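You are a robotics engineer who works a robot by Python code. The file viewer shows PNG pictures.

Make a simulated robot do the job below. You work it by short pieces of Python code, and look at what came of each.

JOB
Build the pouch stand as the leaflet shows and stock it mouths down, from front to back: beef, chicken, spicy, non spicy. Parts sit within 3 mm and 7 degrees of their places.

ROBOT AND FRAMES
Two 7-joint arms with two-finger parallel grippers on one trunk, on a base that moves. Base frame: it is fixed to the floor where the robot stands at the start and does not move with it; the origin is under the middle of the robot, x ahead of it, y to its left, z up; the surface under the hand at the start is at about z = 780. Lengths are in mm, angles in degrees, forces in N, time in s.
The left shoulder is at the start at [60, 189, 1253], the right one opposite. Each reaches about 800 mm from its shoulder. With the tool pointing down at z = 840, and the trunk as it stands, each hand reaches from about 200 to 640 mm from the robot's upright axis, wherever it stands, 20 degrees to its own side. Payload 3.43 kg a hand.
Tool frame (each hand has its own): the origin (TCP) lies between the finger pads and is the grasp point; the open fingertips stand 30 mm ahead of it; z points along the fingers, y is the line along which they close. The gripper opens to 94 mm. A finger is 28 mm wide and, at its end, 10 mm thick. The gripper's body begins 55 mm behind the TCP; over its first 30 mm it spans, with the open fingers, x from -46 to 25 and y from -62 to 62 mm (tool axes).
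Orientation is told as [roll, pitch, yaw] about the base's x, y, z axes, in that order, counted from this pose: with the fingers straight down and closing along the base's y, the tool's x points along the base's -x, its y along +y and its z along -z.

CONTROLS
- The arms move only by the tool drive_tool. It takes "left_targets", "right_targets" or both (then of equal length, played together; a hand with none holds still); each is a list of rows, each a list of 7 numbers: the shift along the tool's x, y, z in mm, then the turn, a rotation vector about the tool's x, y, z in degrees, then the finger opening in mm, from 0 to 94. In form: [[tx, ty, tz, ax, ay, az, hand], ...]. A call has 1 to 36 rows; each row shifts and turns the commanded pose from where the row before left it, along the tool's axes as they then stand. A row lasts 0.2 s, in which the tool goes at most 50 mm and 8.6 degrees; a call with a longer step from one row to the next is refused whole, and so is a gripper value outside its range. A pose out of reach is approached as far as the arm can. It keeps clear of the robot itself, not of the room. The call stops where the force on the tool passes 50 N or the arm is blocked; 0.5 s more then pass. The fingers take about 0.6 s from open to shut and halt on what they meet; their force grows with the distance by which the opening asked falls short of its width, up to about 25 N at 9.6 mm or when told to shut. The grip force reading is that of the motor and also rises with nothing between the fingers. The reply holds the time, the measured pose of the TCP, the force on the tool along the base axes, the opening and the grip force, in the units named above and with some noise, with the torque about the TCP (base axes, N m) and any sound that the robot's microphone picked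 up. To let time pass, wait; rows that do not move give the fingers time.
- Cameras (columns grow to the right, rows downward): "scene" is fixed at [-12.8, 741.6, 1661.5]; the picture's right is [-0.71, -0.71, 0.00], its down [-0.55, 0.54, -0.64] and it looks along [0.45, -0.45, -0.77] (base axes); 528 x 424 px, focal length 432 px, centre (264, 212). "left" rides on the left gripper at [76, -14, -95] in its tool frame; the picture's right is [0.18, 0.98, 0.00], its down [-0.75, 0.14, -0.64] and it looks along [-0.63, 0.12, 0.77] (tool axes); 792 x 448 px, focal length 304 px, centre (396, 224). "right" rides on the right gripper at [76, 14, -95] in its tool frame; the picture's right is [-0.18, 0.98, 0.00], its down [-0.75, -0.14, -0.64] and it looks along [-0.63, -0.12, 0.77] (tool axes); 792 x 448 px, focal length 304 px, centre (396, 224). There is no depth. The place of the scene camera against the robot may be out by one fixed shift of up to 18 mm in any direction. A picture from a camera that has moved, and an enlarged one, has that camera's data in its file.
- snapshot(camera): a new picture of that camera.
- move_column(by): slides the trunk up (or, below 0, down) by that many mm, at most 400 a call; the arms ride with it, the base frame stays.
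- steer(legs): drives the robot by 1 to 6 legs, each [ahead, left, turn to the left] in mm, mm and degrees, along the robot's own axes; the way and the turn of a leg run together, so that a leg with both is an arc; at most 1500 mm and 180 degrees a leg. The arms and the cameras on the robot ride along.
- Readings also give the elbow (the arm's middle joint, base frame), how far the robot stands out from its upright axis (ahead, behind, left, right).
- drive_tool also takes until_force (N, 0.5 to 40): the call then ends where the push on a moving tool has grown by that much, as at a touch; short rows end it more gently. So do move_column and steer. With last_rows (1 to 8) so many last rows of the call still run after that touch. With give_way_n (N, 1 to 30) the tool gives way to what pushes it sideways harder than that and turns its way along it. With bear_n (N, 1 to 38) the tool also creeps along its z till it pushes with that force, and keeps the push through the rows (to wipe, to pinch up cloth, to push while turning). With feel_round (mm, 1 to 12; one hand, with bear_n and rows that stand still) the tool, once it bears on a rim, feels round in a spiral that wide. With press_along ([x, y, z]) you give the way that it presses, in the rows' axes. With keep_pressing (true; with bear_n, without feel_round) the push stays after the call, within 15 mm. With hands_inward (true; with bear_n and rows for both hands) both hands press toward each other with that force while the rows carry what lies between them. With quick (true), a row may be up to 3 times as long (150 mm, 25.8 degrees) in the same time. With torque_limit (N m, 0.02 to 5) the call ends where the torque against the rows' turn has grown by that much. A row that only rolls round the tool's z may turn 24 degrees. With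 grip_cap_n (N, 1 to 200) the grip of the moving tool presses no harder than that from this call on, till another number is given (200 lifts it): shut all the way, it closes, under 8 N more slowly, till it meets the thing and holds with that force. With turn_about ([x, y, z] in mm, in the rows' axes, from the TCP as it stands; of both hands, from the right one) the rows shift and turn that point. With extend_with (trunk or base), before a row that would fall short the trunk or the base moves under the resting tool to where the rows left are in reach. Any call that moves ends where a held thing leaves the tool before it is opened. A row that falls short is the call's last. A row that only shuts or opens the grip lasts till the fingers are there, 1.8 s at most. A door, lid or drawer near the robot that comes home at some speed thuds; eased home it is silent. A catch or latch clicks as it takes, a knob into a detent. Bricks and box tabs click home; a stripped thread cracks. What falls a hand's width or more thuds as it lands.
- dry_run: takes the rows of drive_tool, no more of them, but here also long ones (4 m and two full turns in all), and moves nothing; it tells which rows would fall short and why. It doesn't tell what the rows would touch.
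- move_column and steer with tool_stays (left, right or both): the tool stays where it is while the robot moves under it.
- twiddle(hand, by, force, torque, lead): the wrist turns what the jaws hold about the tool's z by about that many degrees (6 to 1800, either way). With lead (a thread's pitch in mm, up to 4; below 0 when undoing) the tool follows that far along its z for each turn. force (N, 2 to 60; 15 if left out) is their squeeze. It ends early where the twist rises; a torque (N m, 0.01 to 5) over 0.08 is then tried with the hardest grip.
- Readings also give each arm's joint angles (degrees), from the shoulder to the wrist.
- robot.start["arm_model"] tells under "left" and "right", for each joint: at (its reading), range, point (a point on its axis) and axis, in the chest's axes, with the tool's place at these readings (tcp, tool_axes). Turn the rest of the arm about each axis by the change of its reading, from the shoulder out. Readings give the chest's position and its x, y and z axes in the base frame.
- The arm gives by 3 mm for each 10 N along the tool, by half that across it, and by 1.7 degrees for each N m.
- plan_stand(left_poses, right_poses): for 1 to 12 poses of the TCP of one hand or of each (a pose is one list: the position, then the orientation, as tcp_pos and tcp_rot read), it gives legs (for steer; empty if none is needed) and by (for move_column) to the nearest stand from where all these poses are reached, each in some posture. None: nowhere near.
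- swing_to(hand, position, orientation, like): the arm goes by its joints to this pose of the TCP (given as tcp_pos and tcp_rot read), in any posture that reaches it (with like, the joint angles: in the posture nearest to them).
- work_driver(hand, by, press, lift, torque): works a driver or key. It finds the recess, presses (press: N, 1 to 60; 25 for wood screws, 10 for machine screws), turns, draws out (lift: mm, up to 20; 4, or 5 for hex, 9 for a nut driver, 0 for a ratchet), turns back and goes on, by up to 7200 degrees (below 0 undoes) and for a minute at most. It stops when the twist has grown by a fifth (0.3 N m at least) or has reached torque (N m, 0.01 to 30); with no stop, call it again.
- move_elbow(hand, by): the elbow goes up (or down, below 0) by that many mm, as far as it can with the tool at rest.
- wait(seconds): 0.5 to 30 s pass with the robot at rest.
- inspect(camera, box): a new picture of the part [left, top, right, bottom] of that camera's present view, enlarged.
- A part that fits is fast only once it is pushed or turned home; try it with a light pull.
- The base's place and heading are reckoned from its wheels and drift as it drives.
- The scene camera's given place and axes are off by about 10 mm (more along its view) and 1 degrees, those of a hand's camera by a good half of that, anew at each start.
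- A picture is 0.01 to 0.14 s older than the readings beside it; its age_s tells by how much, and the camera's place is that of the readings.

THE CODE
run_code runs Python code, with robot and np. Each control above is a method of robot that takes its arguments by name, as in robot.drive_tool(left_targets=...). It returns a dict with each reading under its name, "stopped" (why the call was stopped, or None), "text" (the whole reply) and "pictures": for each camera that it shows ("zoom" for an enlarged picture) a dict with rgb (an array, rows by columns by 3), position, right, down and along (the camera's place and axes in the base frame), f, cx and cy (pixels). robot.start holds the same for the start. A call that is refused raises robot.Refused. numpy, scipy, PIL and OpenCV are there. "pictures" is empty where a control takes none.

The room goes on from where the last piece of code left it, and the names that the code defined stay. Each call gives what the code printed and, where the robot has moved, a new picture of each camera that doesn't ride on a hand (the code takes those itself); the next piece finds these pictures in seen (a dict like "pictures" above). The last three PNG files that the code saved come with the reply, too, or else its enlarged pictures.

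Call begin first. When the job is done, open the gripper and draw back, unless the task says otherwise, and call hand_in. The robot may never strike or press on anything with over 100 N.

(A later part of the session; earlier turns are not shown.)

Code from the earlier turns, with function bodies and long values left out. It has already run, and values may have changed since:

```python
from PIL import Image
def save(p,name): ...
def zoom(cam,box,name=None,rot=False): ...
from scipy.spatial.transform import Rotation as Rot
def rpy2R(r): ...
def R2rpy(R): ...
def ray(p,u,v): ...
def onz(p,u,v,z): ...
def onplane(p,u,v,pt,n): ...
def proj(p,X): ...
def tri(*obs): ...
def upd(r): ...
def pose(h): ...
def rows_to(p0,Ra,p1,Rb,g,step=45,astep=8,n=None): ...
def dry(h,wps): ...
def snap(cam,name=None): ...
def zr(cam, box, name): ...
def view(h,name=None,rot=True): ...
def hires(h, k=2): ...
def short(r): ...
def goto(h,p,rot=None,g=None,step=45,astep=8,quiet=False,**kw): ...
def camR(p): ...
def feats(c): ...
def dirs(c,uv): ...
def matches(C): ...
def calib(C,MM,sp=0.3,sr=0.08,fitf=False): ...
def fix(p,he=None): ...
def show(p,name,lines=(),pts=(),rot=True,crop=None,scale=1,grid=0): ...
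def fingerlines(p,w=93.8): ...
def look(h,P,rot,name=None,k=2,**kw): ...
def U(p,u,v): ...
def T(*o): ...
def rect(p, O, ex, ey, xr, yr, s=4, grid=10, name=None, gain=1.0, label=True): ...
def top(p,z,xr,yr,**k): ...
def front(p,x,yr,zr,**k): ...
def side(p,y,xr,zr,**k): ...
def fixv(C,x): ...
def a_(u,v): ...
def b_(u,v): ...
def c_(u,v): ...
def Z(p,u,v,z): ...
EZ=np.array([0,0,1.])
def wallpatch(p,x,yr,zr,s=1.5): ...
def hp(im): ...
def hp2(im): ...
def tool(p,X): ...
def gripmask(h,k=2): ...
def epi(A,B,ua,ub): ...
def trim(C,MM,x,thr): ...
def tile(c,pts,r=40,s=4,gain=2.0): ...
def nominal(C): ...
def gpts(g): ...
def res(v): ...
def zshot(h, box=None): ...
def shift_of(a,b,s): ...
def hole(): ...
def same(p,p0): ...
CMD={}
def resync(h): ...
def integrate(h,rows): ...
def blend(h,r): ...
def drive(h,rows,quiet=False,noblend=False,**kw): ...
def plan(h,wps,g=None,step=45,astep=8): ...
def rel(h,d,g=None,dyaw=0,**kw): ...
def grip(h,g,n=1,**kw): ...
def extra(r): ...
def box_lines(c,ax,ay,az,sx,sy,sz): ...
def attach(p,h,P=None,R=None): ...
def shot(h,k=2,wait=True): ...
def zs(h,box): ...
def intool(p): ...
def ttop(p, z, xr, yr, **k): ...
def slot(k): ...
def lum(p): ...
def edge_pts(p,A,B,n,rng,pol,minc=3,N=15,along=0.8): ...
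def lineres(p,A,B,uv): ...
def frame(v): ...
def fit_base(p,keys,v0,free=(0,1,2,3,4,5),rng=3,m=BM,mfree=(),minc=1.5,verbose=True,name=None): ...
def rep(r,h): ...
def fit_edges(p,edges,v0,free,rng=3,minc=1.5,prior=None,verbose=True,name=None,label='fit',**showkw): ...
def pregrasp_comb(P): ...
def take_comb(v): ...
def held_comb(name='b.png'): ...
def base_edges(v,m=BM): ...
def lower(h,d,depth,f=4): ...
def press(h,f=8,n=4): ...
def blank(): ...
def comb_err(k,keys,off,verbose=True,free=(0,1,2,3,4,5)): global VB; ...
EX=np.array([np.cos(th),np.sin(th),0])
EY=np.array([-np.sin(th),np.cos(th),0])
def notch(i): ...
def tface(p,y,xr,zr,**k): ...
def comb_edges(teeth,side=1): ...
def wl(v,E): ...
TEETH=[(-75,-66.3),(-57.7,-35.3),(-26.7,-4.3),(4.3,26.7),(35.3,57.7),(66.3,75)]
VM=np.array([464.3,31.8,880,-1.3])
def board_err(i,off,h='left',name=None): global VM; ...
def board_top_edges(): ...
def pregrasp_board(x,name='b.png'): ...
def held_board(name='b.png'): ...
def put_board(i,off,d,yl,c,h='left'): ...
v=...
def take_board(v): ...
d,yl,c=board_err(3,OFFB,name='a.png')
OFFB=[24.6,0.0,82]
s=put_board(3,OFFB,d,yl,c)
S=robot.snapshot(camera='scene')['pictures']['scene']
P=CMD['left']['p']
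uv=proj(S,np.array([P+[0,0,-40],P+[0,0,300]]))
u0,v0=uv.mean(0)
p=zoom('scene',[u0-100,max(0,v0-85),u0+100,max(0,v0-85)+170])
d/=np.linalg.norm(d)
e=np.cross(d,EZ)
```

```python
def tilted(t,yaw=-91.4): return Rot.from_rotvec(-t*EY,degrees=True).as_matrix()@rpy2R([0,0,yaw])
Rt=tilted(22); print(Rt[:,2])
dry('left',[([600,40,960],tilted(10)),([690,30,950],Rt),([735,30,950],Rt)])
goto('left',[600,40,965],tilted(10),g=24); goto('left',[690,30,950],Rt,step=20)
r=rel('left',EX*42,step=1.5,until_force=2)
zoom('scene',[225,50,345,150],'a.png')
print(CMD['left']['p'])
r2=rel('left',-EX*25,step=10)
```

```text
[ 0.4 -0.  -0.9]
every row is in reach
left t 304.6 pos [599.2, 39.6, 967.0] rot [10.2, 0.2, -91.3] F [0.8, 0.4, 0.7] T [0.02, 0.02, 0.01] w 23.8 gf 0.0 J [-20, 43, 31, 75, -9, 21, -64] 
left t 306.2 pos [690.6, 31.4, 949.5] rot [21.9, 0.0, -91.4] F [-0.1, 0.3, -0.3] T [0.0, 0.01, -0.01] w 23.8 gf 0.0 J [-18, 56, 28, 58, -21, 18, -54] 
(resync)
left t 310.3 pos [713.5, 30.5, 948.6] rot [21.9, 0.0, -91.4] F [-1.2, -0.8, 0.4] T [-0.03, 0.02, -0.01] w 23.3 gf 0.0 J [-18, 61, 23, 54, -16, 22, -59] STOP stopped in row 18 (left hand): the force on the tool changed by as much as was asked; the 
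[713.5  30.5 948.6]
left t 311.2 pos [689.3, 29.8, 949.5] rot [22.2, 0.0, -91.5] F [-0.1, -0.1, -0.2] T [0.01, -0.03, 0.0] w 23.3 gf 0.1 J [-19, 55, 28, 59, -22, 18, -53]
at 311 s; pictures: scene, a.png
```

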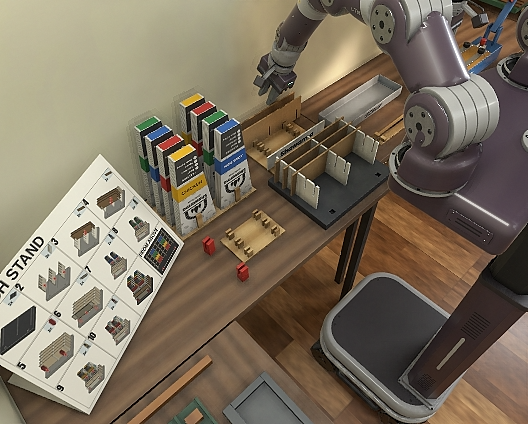

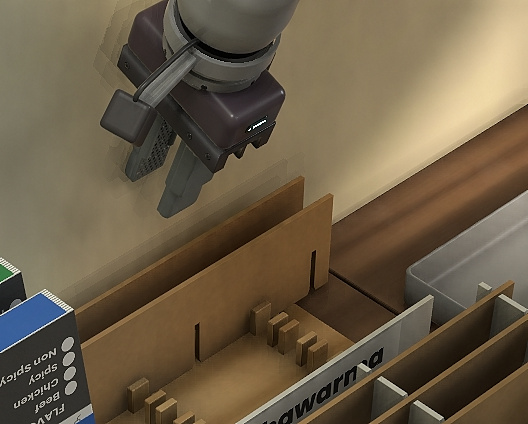

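```python
goto('left',[600,60,985],tilted(8),g=16,quiet=True); goto('left',[500,150,1000],tilted(0),g=16,quiet=True)
r=upd(robot.steer(legs=[[0,-150,0]])); rep(r,'left'); print(r['robot x, y, heading'],r['chest position'])
resync('left');resync('right')
goto('left',[464.5,8.5,975],[0,0,-91.4])
c=shot('left'); vm=fit_edges(c,comb_edges(TEETH[:2]+TEETH[2:3]),VM[:4],(0,1,3),rng=6,name='a.png',crop=[600,380,1500,896],scale=1.2)
zoom('scene',[280,170,528,424],'b.png');
```

```text
left t 315.0 pos [498.5, -2.5, 1000.7] rot [-0.1, 0.2, -91.4] F [-0.4, -0.3, -0.4] T [0.01, 0.0, -0.01] w 15.6 gf 0.1 J [-6, 25, 37, 98, 0, 21, -84] 
[86.3, -148.8, -0.2] [90.2, -150.9, 1257.8]
left t 315.7 pos [466.3, 10.8, 974.6] rot [-0.1, 0.0, -91.4] F [-0.3, 0.3, -0.8] T [-0.02, -0.01, 0.0] w 15.6 gf 0.2 J [-5, 24, 41, 102, 0, 12, -86] 
fit [464.79  31.75 880.14  -1.54   0.     0.  ] 0:3/0.2 1:3/-0.2 2:3/0.2 3:3/0.6 4:5/0.3 5:5/-0.2 6:3/-2.9 7:3/-0.0 8:5/0.3 9:5/-0.4 10:3/-0.2 11:3/-0.2
at 316 s; pictures: scene, a.png, b.png
```

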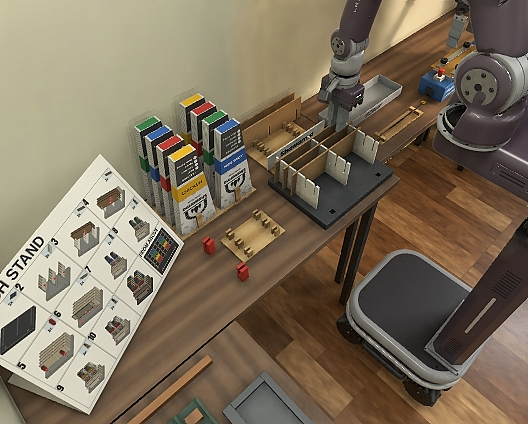

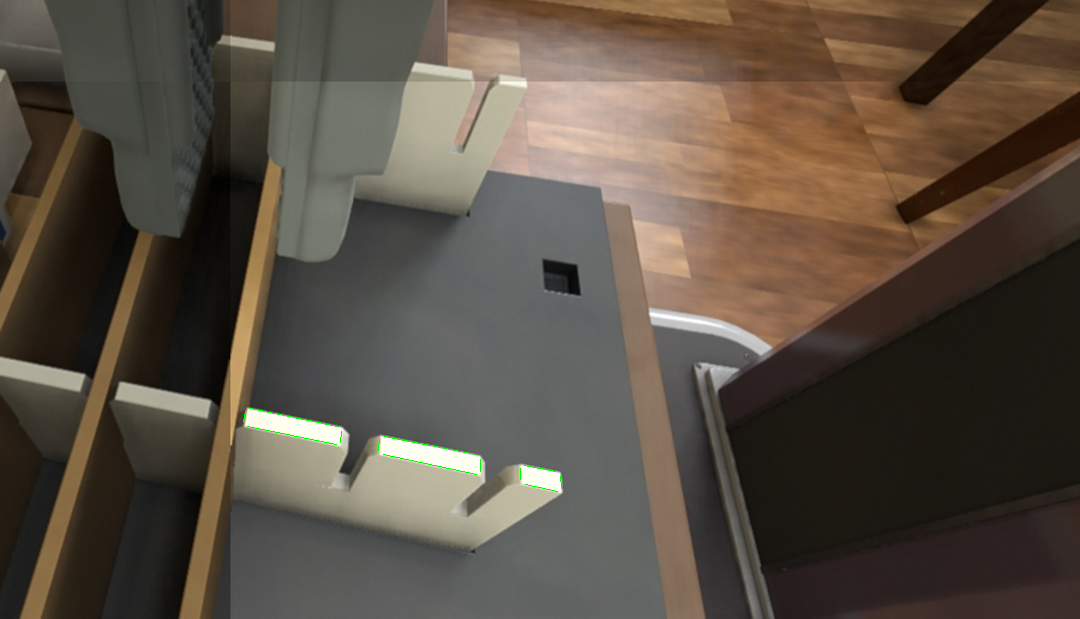

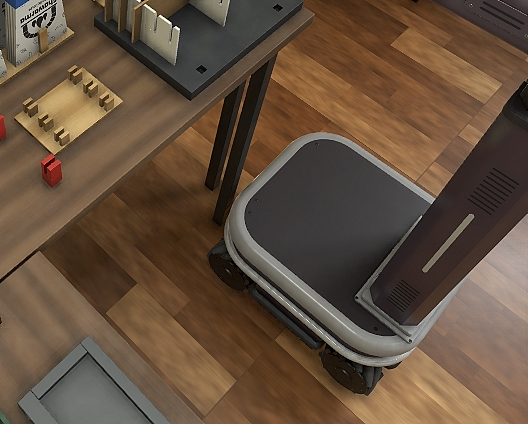

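```python
goto('left',[600,7,960],[0,0,-91.4],quiet=True)
goto('left',[672,6,912],[0,0,-91.4],step=20)
r=goto('left',[689.6,5.6,910],[0,0,-91.4],step=3,until_force=3); assert not r['stopped']
c=shot('left'); v=fit_edges(c,board_top_edges(),[689.6,5.6,864,-91.4],(0,3),rng=2.5,label='board')
print(c['tcp'],R2rpy(c['R'])); ttop(c,864,(-70,40),(-35,65),s=6,grid=5,name='b.png',gain=1.3)
zoom('scene',[215,50,335,160],'a.png');
```

```text
left t 319.1 pos [671.1, 5.8, 910.6] rot [-0.1, -0.2, -91.5] F [0.0, 0.7, 0.2] T [0.01, 0.03, -0.02] w 15.6 gf 0.1 J [-3, 70, 16, 50, 0, 44, -88] 
left t 321.0 pos [689.7, 5.0, 910.1] rot [0.0, -0.2, -91.5] F [0.9, -0.4, 0.2] T [-0.01, 0.01, -0.01] w 15.6 gf 0.0 J [-3, 76, 12, 44, 0, 48, -88] 
board [689.38   5.6  864.   -91.54   0.     0.  ] 0:15/0.0 1:11/-0.0
[689.6   5.5 910. ] [ -0.   -0.  -91.4]
at 321 s; pictures: scene, b.png, a.png
```

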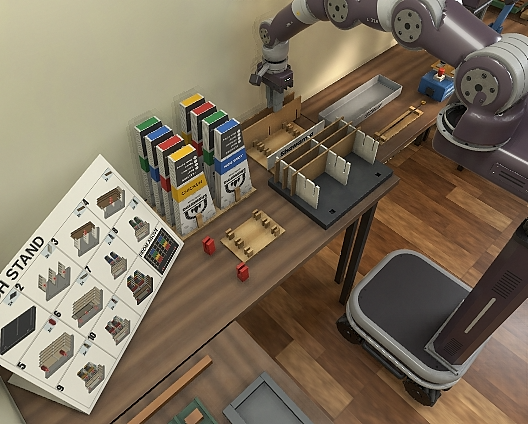

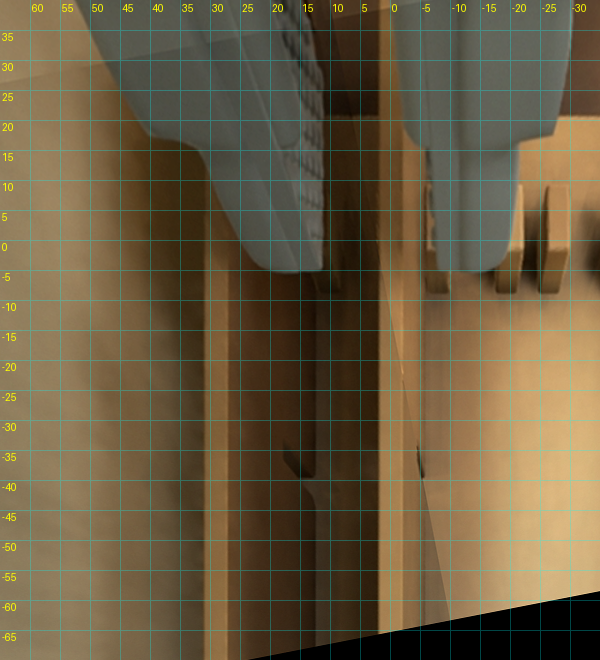

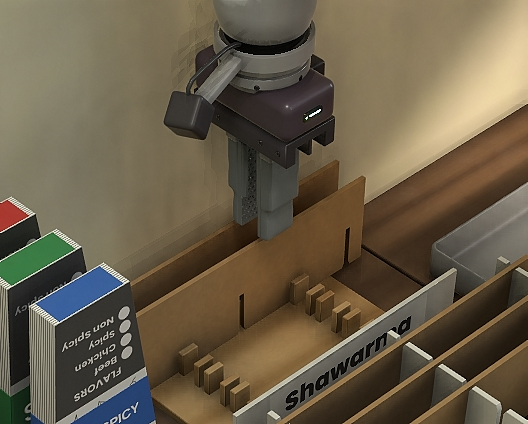

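```python
take_board(v)
goto('left',[520,8,985],[0,0,-91.4],step=25,quiet=True)
r=upd(robot.move_column(by=-80,tool_stays='left')); rep(r,'left'); print(r['chest position'],r['right_tcp_pos']); resync('left'); resync('right')
P=notch(2)-EY*24+np.array([0,-1.2,0]); goto('left',[P[0],P[1],975],[0,0,-91.4],step=25)
d,yl,c=board_err(2,OFFB,name='a.png'); held_board()
```

```text
left t 324.2 pos [688.9, 5.9, 865.5] rot [-0.1, -0.2, -91.5] F [-0.1, 0.5, 0.2] T [-0.01, 0.01, 0.0] w 15.6 gf 0.0 J [-3, 85, 10, 37, 0, 48, -88] 
left t 325.3 pos [689.2, 6.0, 865.4] rot [-0.1, -0.2, -91.5] F [-0.25, 0.13, 0.36] T [-0.01, -0.05, 0.02] w 7.6 gf 24.8 J [-3, 85, 10, 37, 0, 49, -88] 
left t 327.4 pos [688.5, 5.6, 905.0] rot [-0.1, -0.2, -91.5] F [0.0, -0.7, -0.4] T [0.0, -0.02, 0.01] w 7.6 gf 25.4 J [-3, 76, 12, 43, 0, 48, -88] 
left t 332.4 pos [519.0, 8.1, 985.0] rot [-0.1, -0.2, -91.5] F [-0.4, 1.2, -0.8] T [-0.01, 0.01, 0.02] w 7.6 gf 24.7 J [-4, 19, 33, 96, 0, 32, -87] 
[89.6, -149.8, 1181.0] [387.1, -402.6, 998.8]
left t 333.9 pos [434.5, 8.9, 975.8] rot [0.0, 0.1, -91.3] F [0.4, 0.6, -0.8] T [0.01, -0.02, 0.05] w 7.6 gf 25.3 J [-6, 7, 40, 113, 0, 20, -85] 
mid [465.09  31.73 880.14  -1.44] right [462.1  -86.04 880.14] line yaw -1.45 err [ -0.6   -1.04 -13.28] cmd [434.11   8.88 975.4 ] [ -0.     0.05 -91.35]
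at 334 s; pictures: scene, a.png, b.png
```

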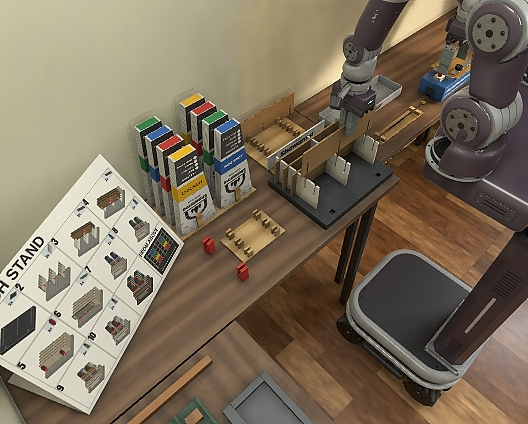

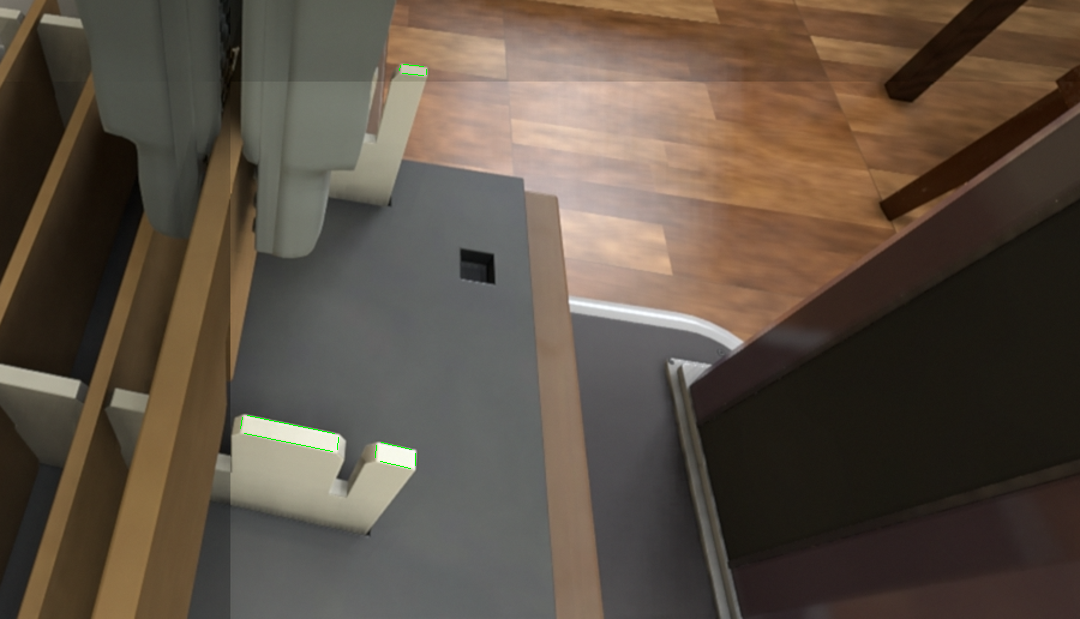

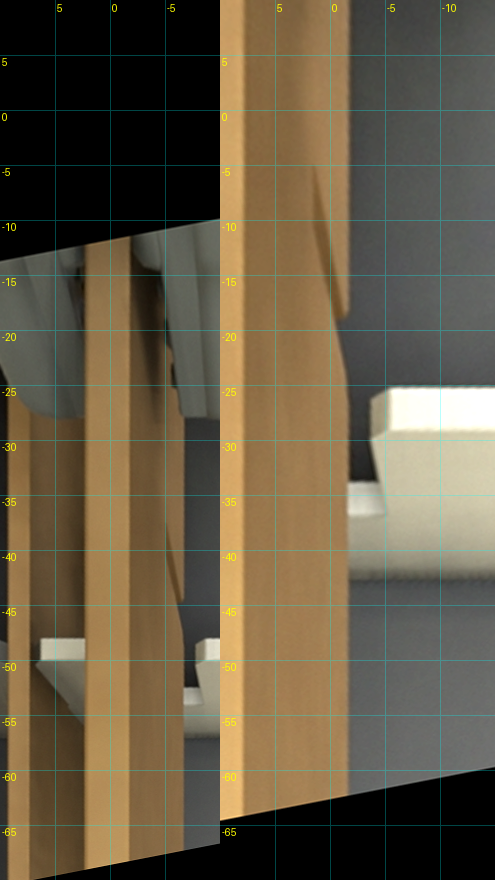

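```python
OFFB=[23.3,0.35,82]; d[0]-=0.35; d[1]+=1.3
s=put_board(2,OFFB,d,yl,c)
if s>78:
    press('left',f=6); grip('left',16); rel('left',[0,0,45],step=12,quiet=True); rel('left',[0,0,40],quiet=True)
zoom('scene',[255,95,385,200],'a.png');
```

```text
mid [464.63  32.28 880.14  -1.44] right [461.52 -85.2  880.14] line yaw -1.52 err [-0.45  0.56 -4.  ] cmd [433.17   9.14 966.12] [ -0.     0.05 -91.42]
left t 338.2 pos [433.2, 9.1, 927.0] rot [0.1, 0.1, -91.3] F [0.6, -0.2, -0.2] T [-0.03, 0.01, -0.02] w 7.6 gf 25.1 J [-6, 14, 44, 109, -1, 12, -85] 
(resync)
left t 343.9 pos [431.6, 9.9, 881.3] rot [-0.1, 0.0, -91.5] F [0.7, -0.1, -0.2] T [-0.04, 0.01, -0.02] w 7.6 gf 24.6 J [-6, 22, 48, 104, 0, 6, -85] STOP stopped in row 25 (left hand): the force on the tool changed by as much as was asked; the 
sunk 80.8
left t 345.6 pos [431.9, 9.6, 881.0] rot [0.0, 0.0, -91.5] F [-0.67, -0.15, 8.78] T [-0.1, 0.03, -0.02] w 7.6 gf 25.2 J [-6, 22, 48, 104, 0, 6, -86] 
left t 346.8 pos [432.5, 9.2, 880.6] rot [-0.2, 0.0, -91.5] F [-0.19, 0.14, 0.76] T [-0.01, -0.03, 0.04] w 15.9 gf 0.2 J [-6, 22, 48, 104, 0, 6, -86]
at 349 s; pictures: scene, a.png
```

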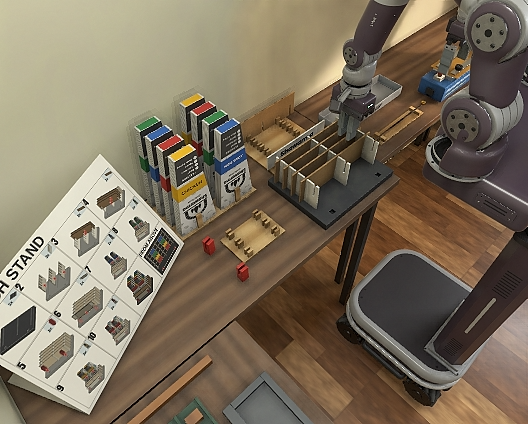

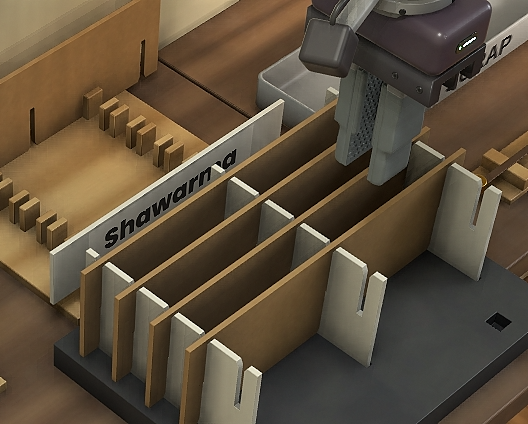

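```python
Rt=tilted(17)
dry('left',[([560,6,975],tilted(5)),([690,5,915],Rt),([710.2,5,908],Rt),([710.2,5,883],Rt)])
goto('left',[560,6,975],tilted(5),quiet=True); goto('left',[690,5,915],Rt,step=25)
r=goto('left',[709.5,5,908],Rt,step=3,until_force=3); assert not r['stopped']
c=shot('left'); show(c,'a.png',crop=[400,200,1200,896],scale=1.2)
v=fit_edges(c,board_top_edges(),[718.6,5,864,-91.4],(0,3),rng=2.5,label='board'); print(c['tcp'],R2rpy(c['R']))
rect(c,[716.6,5,0],-EY,EZ,(-70,120),(875,775),s=6,grid=10,gain=1.6,name='b.png');
```

```text
every row is in reach
left t 351.9 pos [690.5, 4.7, 914.8] rot [17.0, -0.1, -91.5] F [0.7, -0.2, 0.7] T [-0.01, 0.01, -0.02] w 15.9 gf 0.0 J [-4, 48, 26, 66, -2, 23, -86] 
left t 353.7 pos [711.5, 5.5, 909.4] rot [17.2, 0.3, -91.5] F [0.6, -0.8, 0.1] T [0.01, 0.0, -0.03] w 15.9 gf 0.1 J [-4, 53, 23, 60, -2, 26, -86] 
board [717.87   5.   864.   -91.38   0.     0.  ] 0:15/0.2 1:9/-0.4
[710.    5.1 908.3] [ 17.1   0.1 -91.4]
at 354 s; pictures: scene, a.png, b.png
```

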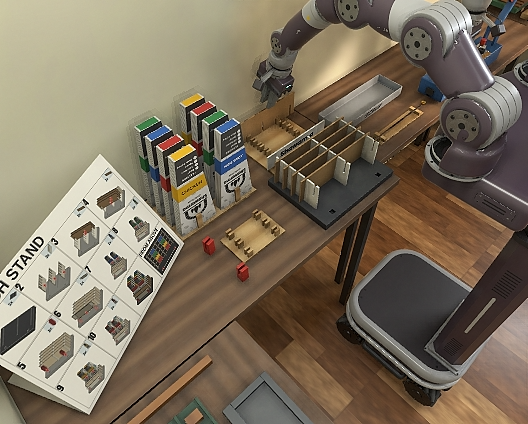

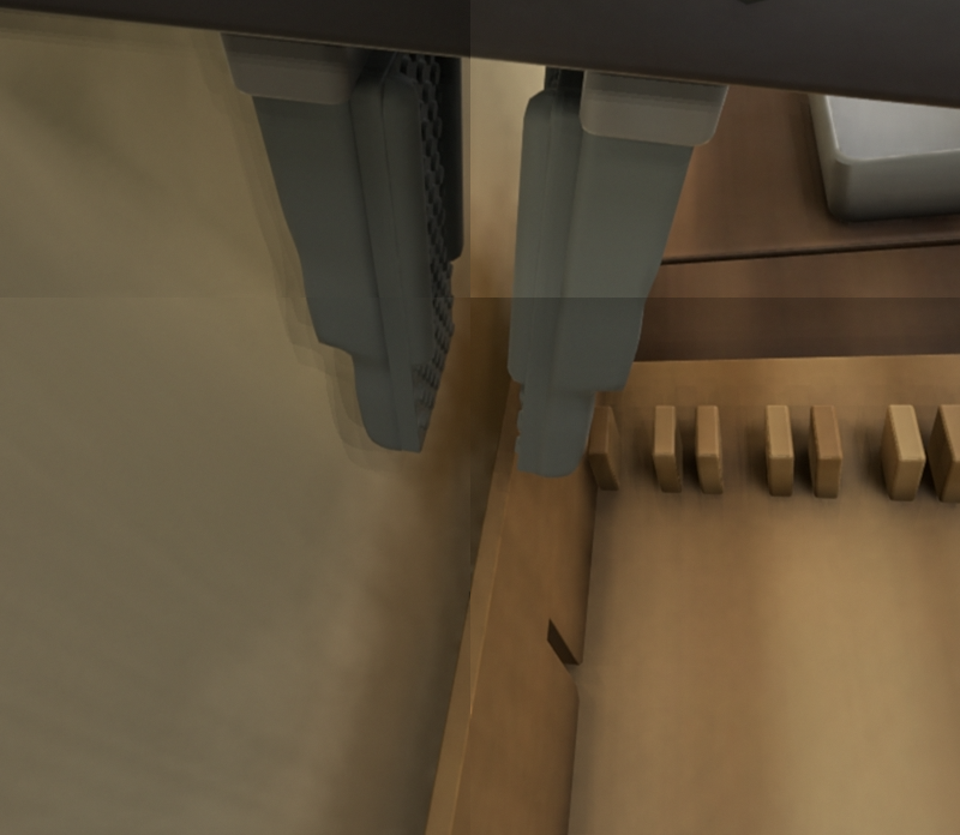

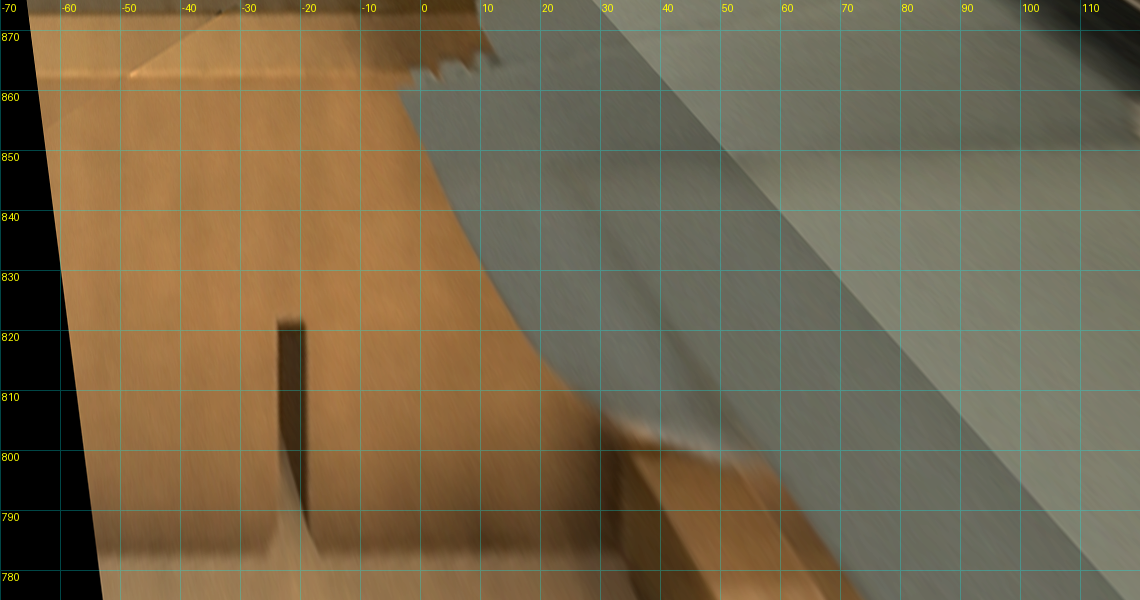

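```python
r=goto('left',[709.8,3.5,882.3],Rt,step=3,until_force=3,noblend=True); assert not r['stopped']
p=zs('left',[330,220,490,400]); show(p,'a.png')
r=grip('left',6.0,n=3); r=upd(robot.wait(seconds=0.5)); rep(r,'left')
p=zs('left',[330,220,490,400]); show(p,'b.png')
```

```text
left t 356.5 pos [710.0, 3.5, 881.4] rot [17.3, 0.3, -91.5] F [0.8, 0.5, 0.7] T [0.0, -0.03, 0.04] w 15.9 gf 0.1 J [-4, 57, 24, 58, -2, 24, -86] 
left t 357.5 pos [709.7, 3.6, 881.6] rot [17.2, 0.3, -91.0] F [-0.49, -0.19, 0.28] T [-0.02, 0.07, -0.02] w 7.1 gf 4.5 J [-4, 57, 23, 58, -3, 24, -85] 
left t 358.0 pos [709.8, 3.6, 881.6] rot [17.2, 0.3, -91.0] F [-0.75, -0.11, 0.34] T [-0.04, 0.08, -0.02] w 7.1 gf 4.6 J [-4, 57, 23, 58, -3, 24, -85]
at 358 s; pictures: scene, a.png, b.png
```

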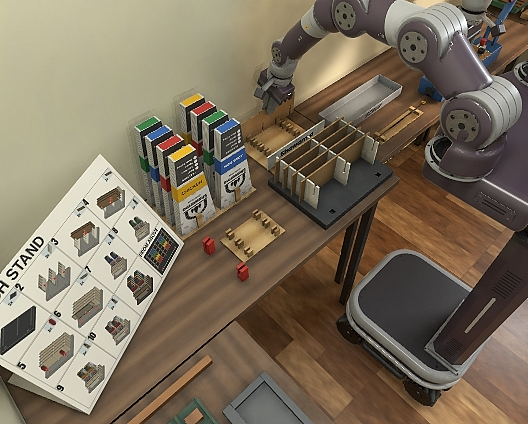

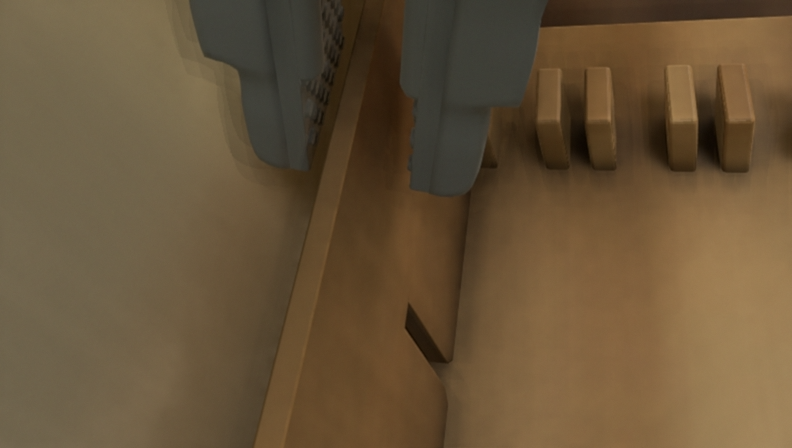

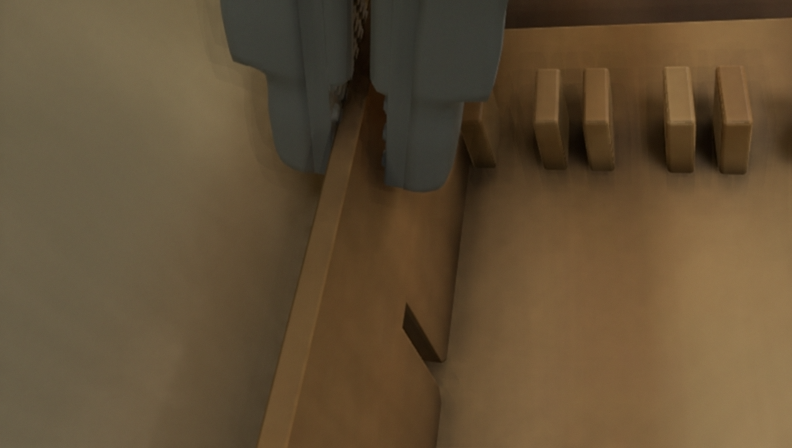

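```python
r=grip('left',2.8,n=3); r=upd(robot.wait(seconds=0.5)); rep(r,'left')
r=rel('left',[0,0,8],step=1.5,until_force=6); r=upd(robot.wait(seconds=0.5)); rep(r,'left')
p=zs('left',[330,220,490,400]); show(p,'b.png'); zoom('scene',[225,70,335,170],'a.png');
```

```text
left t 359.0 pos [709.1, 4.9, 881.0] rot [16.7, 0.1, -91.2] F [-2.2, 0.35, 0.92] T [0.04, 0.17, -0.05] w 6.6 gf 8.8 J [-4, 57, 23, 58, -2, 25, -86] 
left t 359.5 pos [709.2, 4.9, 881.0] rot [16.7, 0.1, -91.2] F [-2.12, 0.51, 0.39] T [0.03, 0.16, -0.04] w 6.6 gf 8.6 J [-4, 57, 23, 58, -2, 25, -86] 
left t 361.2 pos [709.8, 3.4, 889.2] rot [16.8, 0.1, -91.2] F [-1.0, -0.1, -0.7] T [0.04, 0.11, 0.0] w 6.5 gf 8.4 J [-4, 56, 23, 59, -2, 25, -86] 
left t 361.7 pos [709.7, 3.3, 889.2] rot [16.8, 0.1, -91.2] F [-1.3, 0.27, -0.45] T [0.03, 0.14, -0.01] w 6.5 gf 8.5 J [-4, 56, 23, 59, -2, 25, -86]
at 362 s; pictures: scene, b.png, a.png
```

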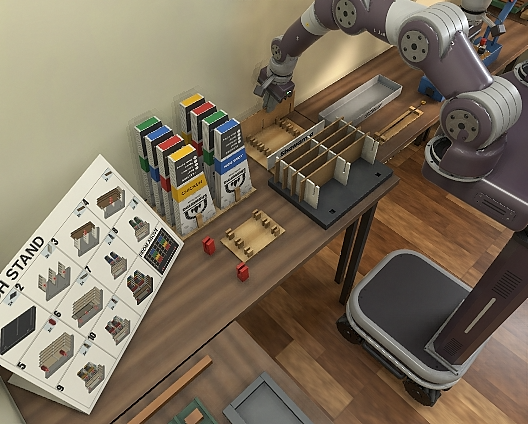

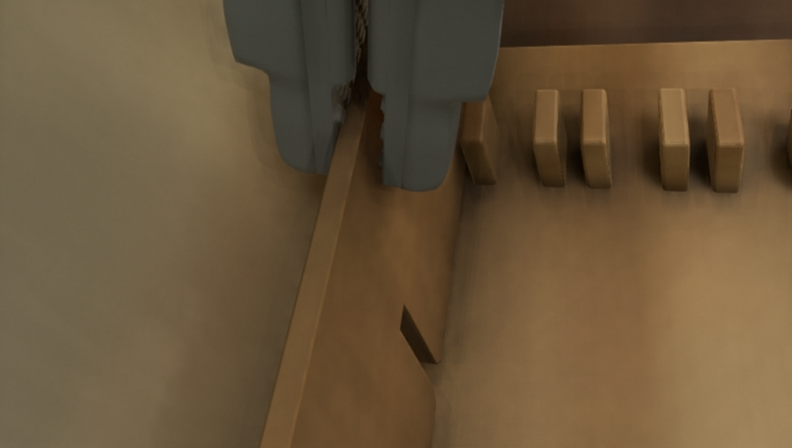

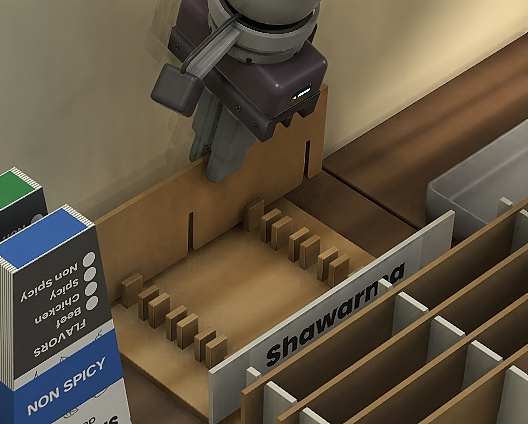

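```python
r=rel('left',[0,0,-7.7],step=2)
grip('left',12,n=3)
r=grip('left',0,n=1,grip_cap_n=14); r=upd(robot.wait(seconds=1.0)); rep(r,'left')
r=rel('left',[-1,0,8],step=2,until_force=7); r=upd(robot.wait(seconds=0.5)); rep(r,'left')
p=zs('left',[330,220,490,400]); show(p,'b.png');
```

```text
left t 363.0 pos [709.8, 4.2, 882.7] rot [16.8, 0.1, -91.2] F [-1.1, 1.3, 1.4] T [0.01, 0.16, -0.05] w 6.4 gf 8.7 J [-4, 57, 23, 58, -2, 25, -86] 
left t 363.7 pos [709.5, 4.2, 882.5] rot [17.2, 0.1, -91.2] F [-0.48, 0.04, 0.46] T [-0.01, 0.0, -0.01] w 12.2 gf 0.2 J [-4, 57, 24, 59, -2, 24, -86] 
left t 364.8 pos [707.7, 3.6, 882.7] rot [16.7, 0.0, -91.3] F [-1.63, 0.23, 1.02] T [-0.05, 0.23, -0.01] w 5.8 gf 15.3 J [-4, 57, 23, 58, -2, 25, -86] 
left t 365.8 pos [707.8, 3.6, 882.8] rot [16.7, 0.0, -91.3] F [-3.33, -0.41, 2.67] T [-0.03, 0.27, 0.01] w 5.8 gf 15.8 J [-4, 57, 23, 58, -2, 25, -86] 
left t 367.1 pos [707.5, 4.6, 888.9] rot [16.5, 0.1, -91.3] F [-2.4, 0.7, -1.8] T [0.06, 0.22, -0.01] w 5.7 gf 14.4 J [-4, 56, 24, 59, -2, 25, -86] 
left t 367.6 pos [707.5, 4.6, 889.0] rot [16.5, 0.2, -91.3] F [-2.76, 0.61, -1.72] T [0.03, 0.26, 0.0] w 5.7 gf 14.6 J [-4, 56, 24, 59, -2, 25, -86]
at 368 s; pictures: scene, b.png
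```

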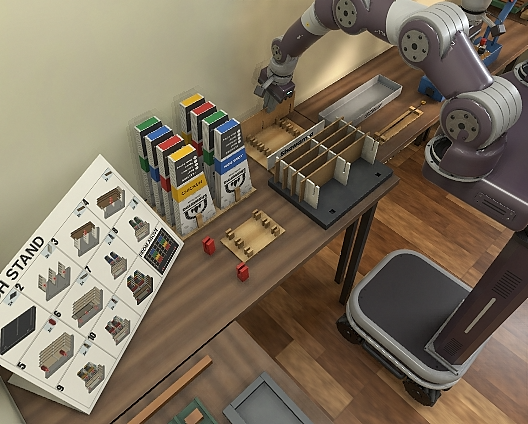

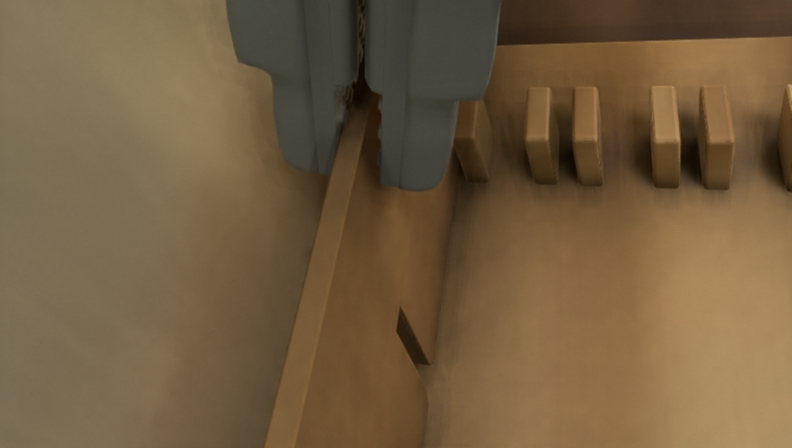

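```python
for dx,dz in((-3,4),(-3,3),(-4,3),(-5,3),(-6,5)):
    r=rel('left',[dx,0,dz],step=2,until_force=7)
    if r['stopped']: break
r=upd(robot.wait(seconds=0.5)); rep(r,'left')
p=zs('left',[330,220,490,400]); show(p,'b.png'); zoom('scene',[225,70,335,170],'a.png');
```

```text
left t 368.7 pos [703.9, 3.1, 894.6] rot [16.9, 0.2, -91.3] F [-1.2, 0.2, -0.8] T [0.05, 0.16, -0.04] w 5.3 gf 13.9 J [-4, 54, 24, 60, -2, 24, -86] 
left t 369.7 pos [702.1, 3.0, 895.8] rot [17.0, 0.2, -91.3] F [-1.5, 0.5, -0.8] T [0.04, 0.16, -0.02] w 4.7 gf 12.7 J [-4, 53, 24, 61, -2, 24, -86] 
left t 370.8 pos [698.6, 4.8, 899.1] rot [16.5, 0.0, -91.3] F [-1.6, 0.6, -0.7] T [0.04, 0.18, 0.01] w 3.9 gf 13.7 J [-4, 52, 25, 62, -2, 24, -86] 
left t 371.9 pos [693.6, 4.7, 902.3] rot [16.8, 0.0, -91.3] F [-1.5, 0.1, -0.1] T [-0.04, 0.08, 0.02] w 3.5 gf 12.6 J [-4, 50, 26, 64, -2, 23, -86] 
left t 373.2 pos [688.4, 5.8, 908.8] rot [16.8, 0.0, -91.4] F [-0.2, 0.3, -0.4] T [-0.01, 0.01, -0.03] w 3.3 gf 12.5 J [-4, 48, 26, 66, -2, 22, -86] 
left t 373.7 pos [688.7, 5.8, 908.8] rot [16.8, 0.0, -91.4] F [0.04, 0.26, -0.5] T [0.03, 0.0, -0.02] w 3.3 gf 12.4 J [-4, 48, 26, 66, -2, 22, -86]
at 374 s; pictures: scene, b.png, a.png
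```

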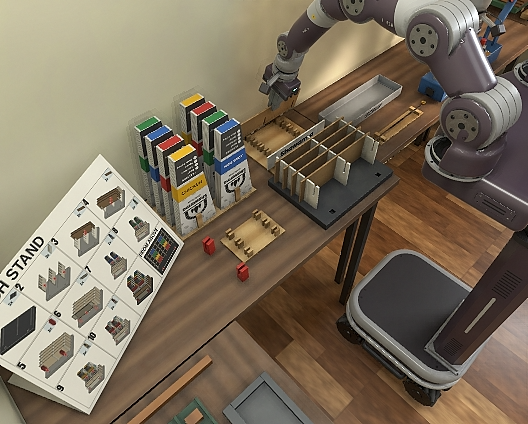

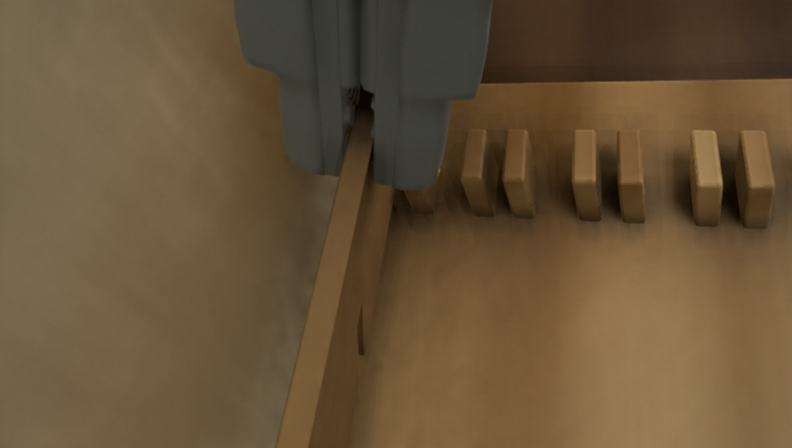

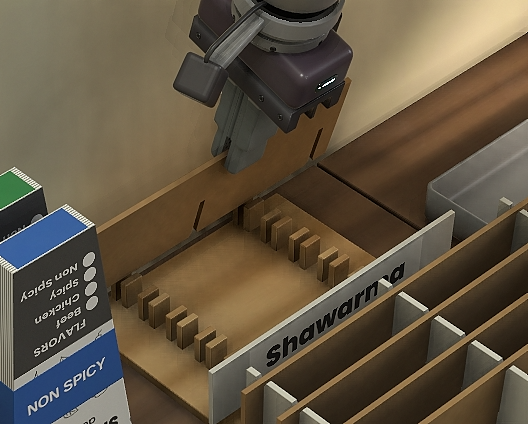

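```python
r=grip('left',0,grip_cap_n=200)
rel('left',[-8,0,20],step=5,quiet=True)
goto('left',[640,6,975],tilted(8),step=12,astep=2)
goto('left',[600,7,1000],tilted(0),step=12,astep=2)
goto('left',[500,8,1000],tilted(0),step=20)
p=zs('left',[340,250,460,448])
b=ttop(p,p['tcp'][2]-21,(-70,10),(-10,10),s=11,grid=5,gain=1.3); d=ttop(p,p['tcp'][2]-101,(-70,10),(-15,10),s=11,grid=5,gain=1.6)
Image.fromarray(np.hstack([b,d])).save('b.png')
q=zoom('scene',[262,70,392,190]); 
Image.fromarray(np.vstack([q['rgb'],rect(q,CMD['left']['p']-2*EX,-EY,EZ,(-170,130),(30,-130),s=1.76,grid=20)[:, :528]])).save('a.png')
```

```text
left t 374.1 pos [688.2, 5.5, 908.6] rot [16.7, 0.0, -91.5] F [0.1, 0.28, -0.41] T [-0.03, 0.04, -0.01] w 2.8 gf 24.8 J [-4, 48, 26, 66, -2, 22, -86] 
left t 377.1 pos [639.0, 7.9, 974.0] rot [7.8, 0.0, -91.4] F [0.5, 0.3, -0.9] T [-0.05, -0.02, 0.0] w 2.8 gf 25.4 J [-4, 37, 26, 75, -1, 35, -87] 
left t 378.5 pos [600.8, 7.8, 998.5] rot [-0.1, 0.2, -91.4] F [-0.6, 0.4, -0.9] T [-0.04, -0.05, 0.0] w 2.8 gf 24.7 J [-4, 32, 25, 79, 0, 44, -87] 
left t 380.2 pos [499.2, 7.4, 998.9] rot [-0.1, 0.2, -91.4] F [-0.1, 0.8, -0.6] T [-0.04, 0.01, 0.0] w 2.8 gf 25.2 J [-5, 14, 34, 101, 0, 32, -86]
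at 380 s; pictures: scene, b.png, a.png
```

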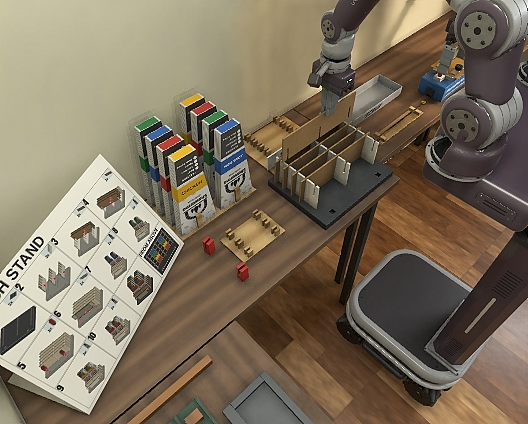

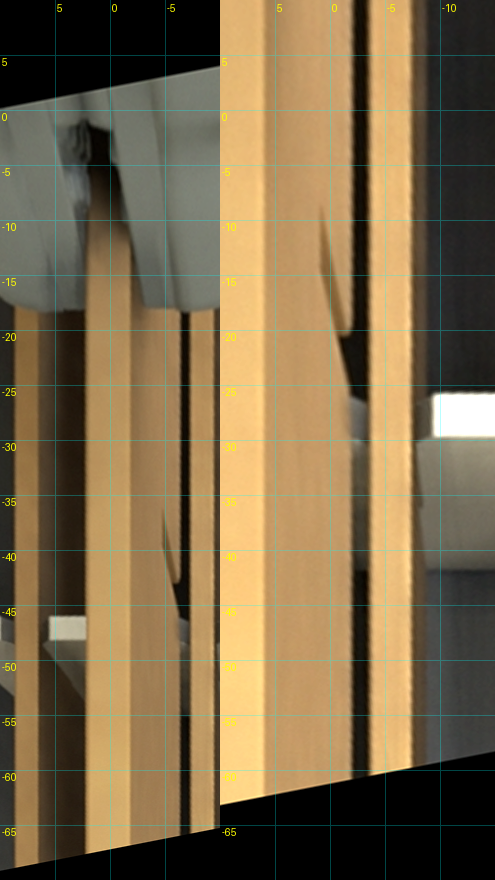

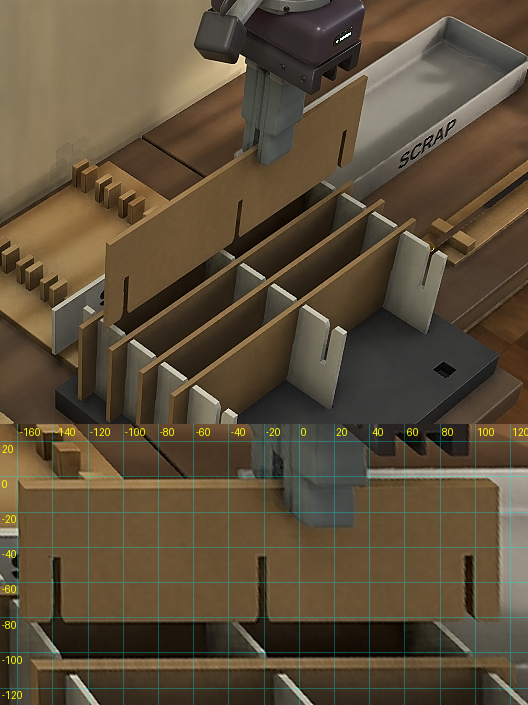

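```python
goto('right',[387,-402,1090],None,quiet=True)
r=upd(robot.move_column(by=-50,tool_stays='left')); rep(r,'left'); print(r['chest position'],r['right_tcp_pos']); resync('left'); resync('right')
OFFB=[24.8,0.15,101]
P=notch(1)-EY*24.8+np.array([-0.5,-1.2,0]); goto('left',[P[0],P[1],994],[0,0,-91.4],step=20)
d,yl,c=board_err(1,OFFB,name='a.png')
```

```text
left t 382.8 pos [499.2, 7.1, 998.8] rot [-0.1, 0.2, -91.4] F [-0.5, 0.0, -0.2] T [0.0, 0.02, -0.01] w 2.8 gf 24.8 J [-5, 9, 30, 101, 0, 40, -86] 
[89.0, -149.9, 1131.7] [388.4, -402.3, 1039.6]
left t 384.4 pos [402.6, 7.9, 993.8] rot [-0.1, -0.2, -91.4] F [-0.1, -0.8, -0.8] T [0.02, -0.02, 0.01] w 2.8 gf 24.8 J [-7, -7, 35, 121, 0, 31, -85] 
mid [463.79  31.78 880.14  -1.44] right [460.91 -86.18 880.14] line yaw -1.40 err [ -1.26   0.36 -12.71] cmd [402.41   8.36 993.9 ] [ -0.05  -0.1  -91.4 ]
at 385 s; pictures: scene, a.png
```

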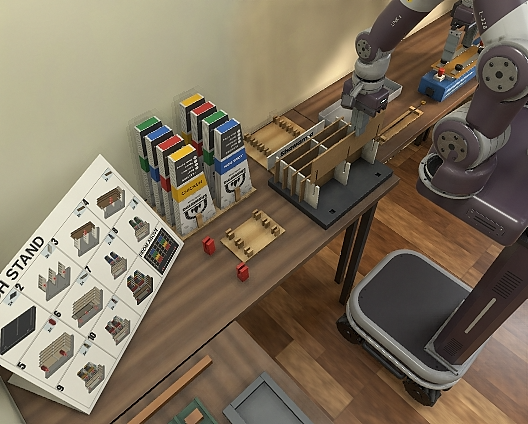

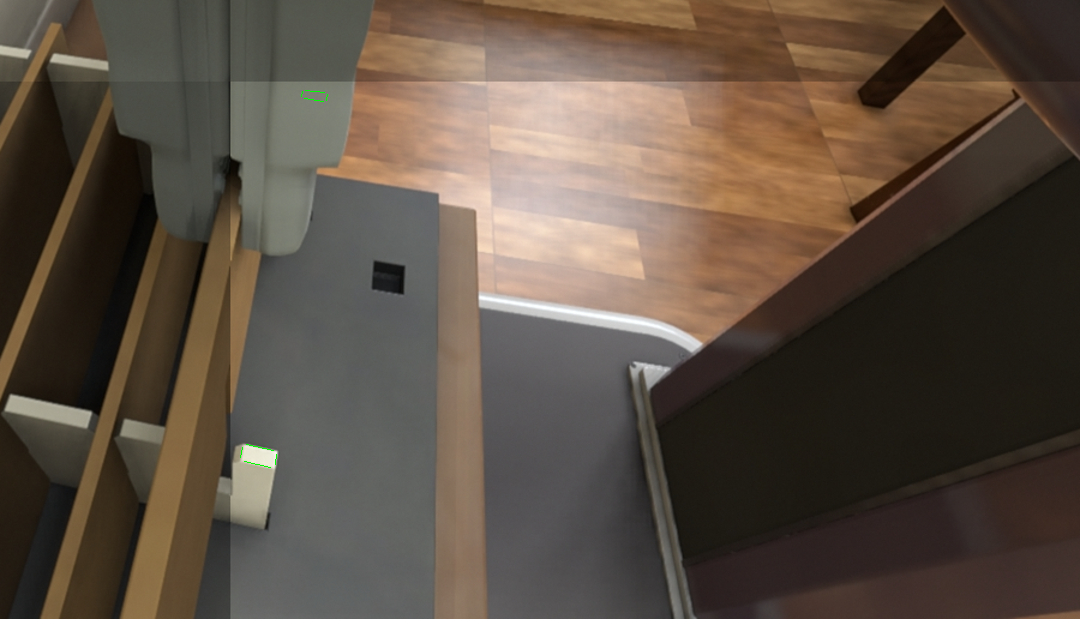

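```python
Pn=np.array(VM[:3])-31*EX
vb=fit_edges(c,[((-40,2,0),(20,2,0),(0,1,0),-1),((-40,-2,0),(20,-2,0),(0,1,0),1)],[Pn[0],Pn[1],880,-91.4],(0,3),rng=2,label='neighbour')
rel('left',[d[0],d[1],d[2]+4],dyaw=0.7*(vb[3]-R2rpy(c['R'])[2]),step=8,quiet=True)
d,yl,c=board_err(1,OFFB); assert np.abs(d[:2]).max()<1.6
z0=CMD['left']['p'][2]+d[2]
rel('left',[d[0],d[1],-2],quiet=True)
r=rel('left',[0,0,z0-34-CMD['left']['p'][2]],step=4,until_force=3)
if not r['stopped']: r=rel('left',[0,0,-50],step=2,until_force=4)
s=z0-r['left_tcp_pos'][2]; print('sunk',s)
zoom('scene',[255,95,385,200],'a.png');
```

```text
neighbour [432.85  32.54 880.   -91.44   0.     0.  ] 0:14/-0.1 1:15/0.1
mid [463.89  31.62 880.14  -1.44] right [461.01 -86.34 880.14] line yaw -1.40 err [ 0.08 -0.16 -4.  ] cmd [401.15   8.72 985.19] [ -0.05  -0.1  -91.43]
left t 389.1 pos [402.0, 10.0, 947.2] rot [-0.1, -0.2, -91.4] F [0.1, 0.3, -0.4] T [0.02, 0.0, -0.02] w 2.8 gf 25.0 J [-6, -2, 41, 119, 0, 21, -85] 
(resync)
left t 394.6 pos [401.8, 8.5, 901.7] rot [-0.1, 0.1, -91.4] F [0.8, 0.0, -0.5] T [0.01, -0.02, 0.0] w 2.8 gf 25.2 J [-7, 5, 46, 116, -1, 13, -84] STOP stopped in row 25 (left hand): the force on the tool changed by as much as was asked; the 
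sunk 79.48529425197478
at 395 s; pictures: scene, a.png
```

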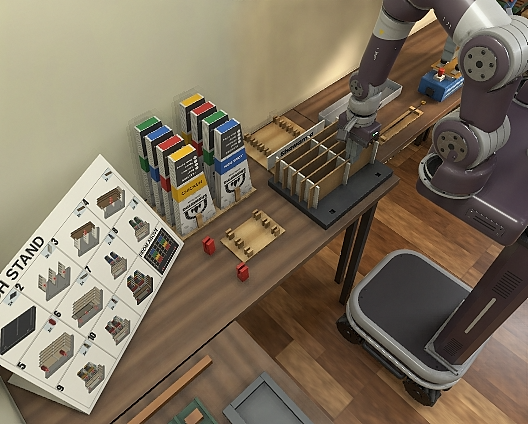

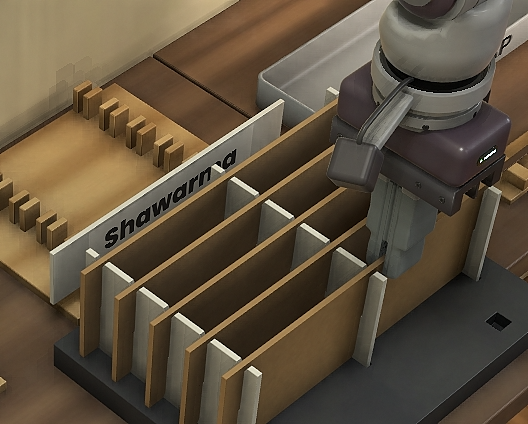

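```python
press('left',f=5); grip('left',16); rel('left',[0,0,30],step=12,quiet=True); goto('left',[430,8,1000],tilted(0),quiet=True)
r=upd(robot.move_column(by=50)); r=upd(robot.steer(legs=[[-60,0,0],[0,150,0]])); rep(r,'left'); print(r['robot x, y, heading'],r['chest position'])
resync('left');resync('right')
goto('left',[350,60,990],[0,0,-10],g=94)
c=shot('left'); show(c,'a.png')
v,m=fit_base(c,[('o','l'),('o','r'),('b','r')]+[(k,e) for k in 'LR' for e in 'lrfn'],[465,33.5,799.4,-1.45],rng=5); VB=v
top(c,v[2]+80.3,(370,560),(-120,190),s=4.5,name='b.png');
```

```text
left t 396.4 pos [401.6, 8.5, 901.6] rot [0.2, 0.1, -91.4] F [-1.3, 0.19, 7.84] T [0.12, 0.06, 0.02] w 2.8 gf 25.2 J [-7, 5, 46, 116, 0, 13, -84] 
left t 397.4 pos [400.8, 8.8, 900.5] rot [0.2, 0.0, -91.3] F [0.23, -0.43, 0.99] T [0.01, 0.0, 0.02] w 16.3 gf 0.0 J [-7, 5, 46, 116, 0, 12, -84] 
left t 403.7 pos [370.1, 161.5, 1049.0] rot [0.3, -0.3, -91.3] F [0.1, -0.6, 0.1] T [0.0, 0.01, 0.01] w 16.3 gf 0.1 J [-6, -4, 34, 116, 0, 34, -86] 
[28.4, 0.5, -0.2] [29.7, 2.4, 1180.2]
left t 406.4 pos [350.0, 58.8, 989.8] rot [0.0, 0.1, -9.9] F [-0.7, 0.5, 0.4] T [0.0, -0.03, 0.0] w 94.1 gf 0.1 J [-27, 5, 39, 112, 0, 24, 17] 
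base [465.22  32.48 799.98  -1.56  -0.54  -0.84] {} ol:6/0.0 or:6/0.1 br:15/0.2 Ll:4/-0.4 Lr:4/0.5 Lf:4/-0.6 Ln:4/-0.3 Rl:4/0.2 Rr:4/-0.1 Rf:4/-1.0 Rn:4/-0.1
at 407 s; pictures: scene, a.png, b.png
```

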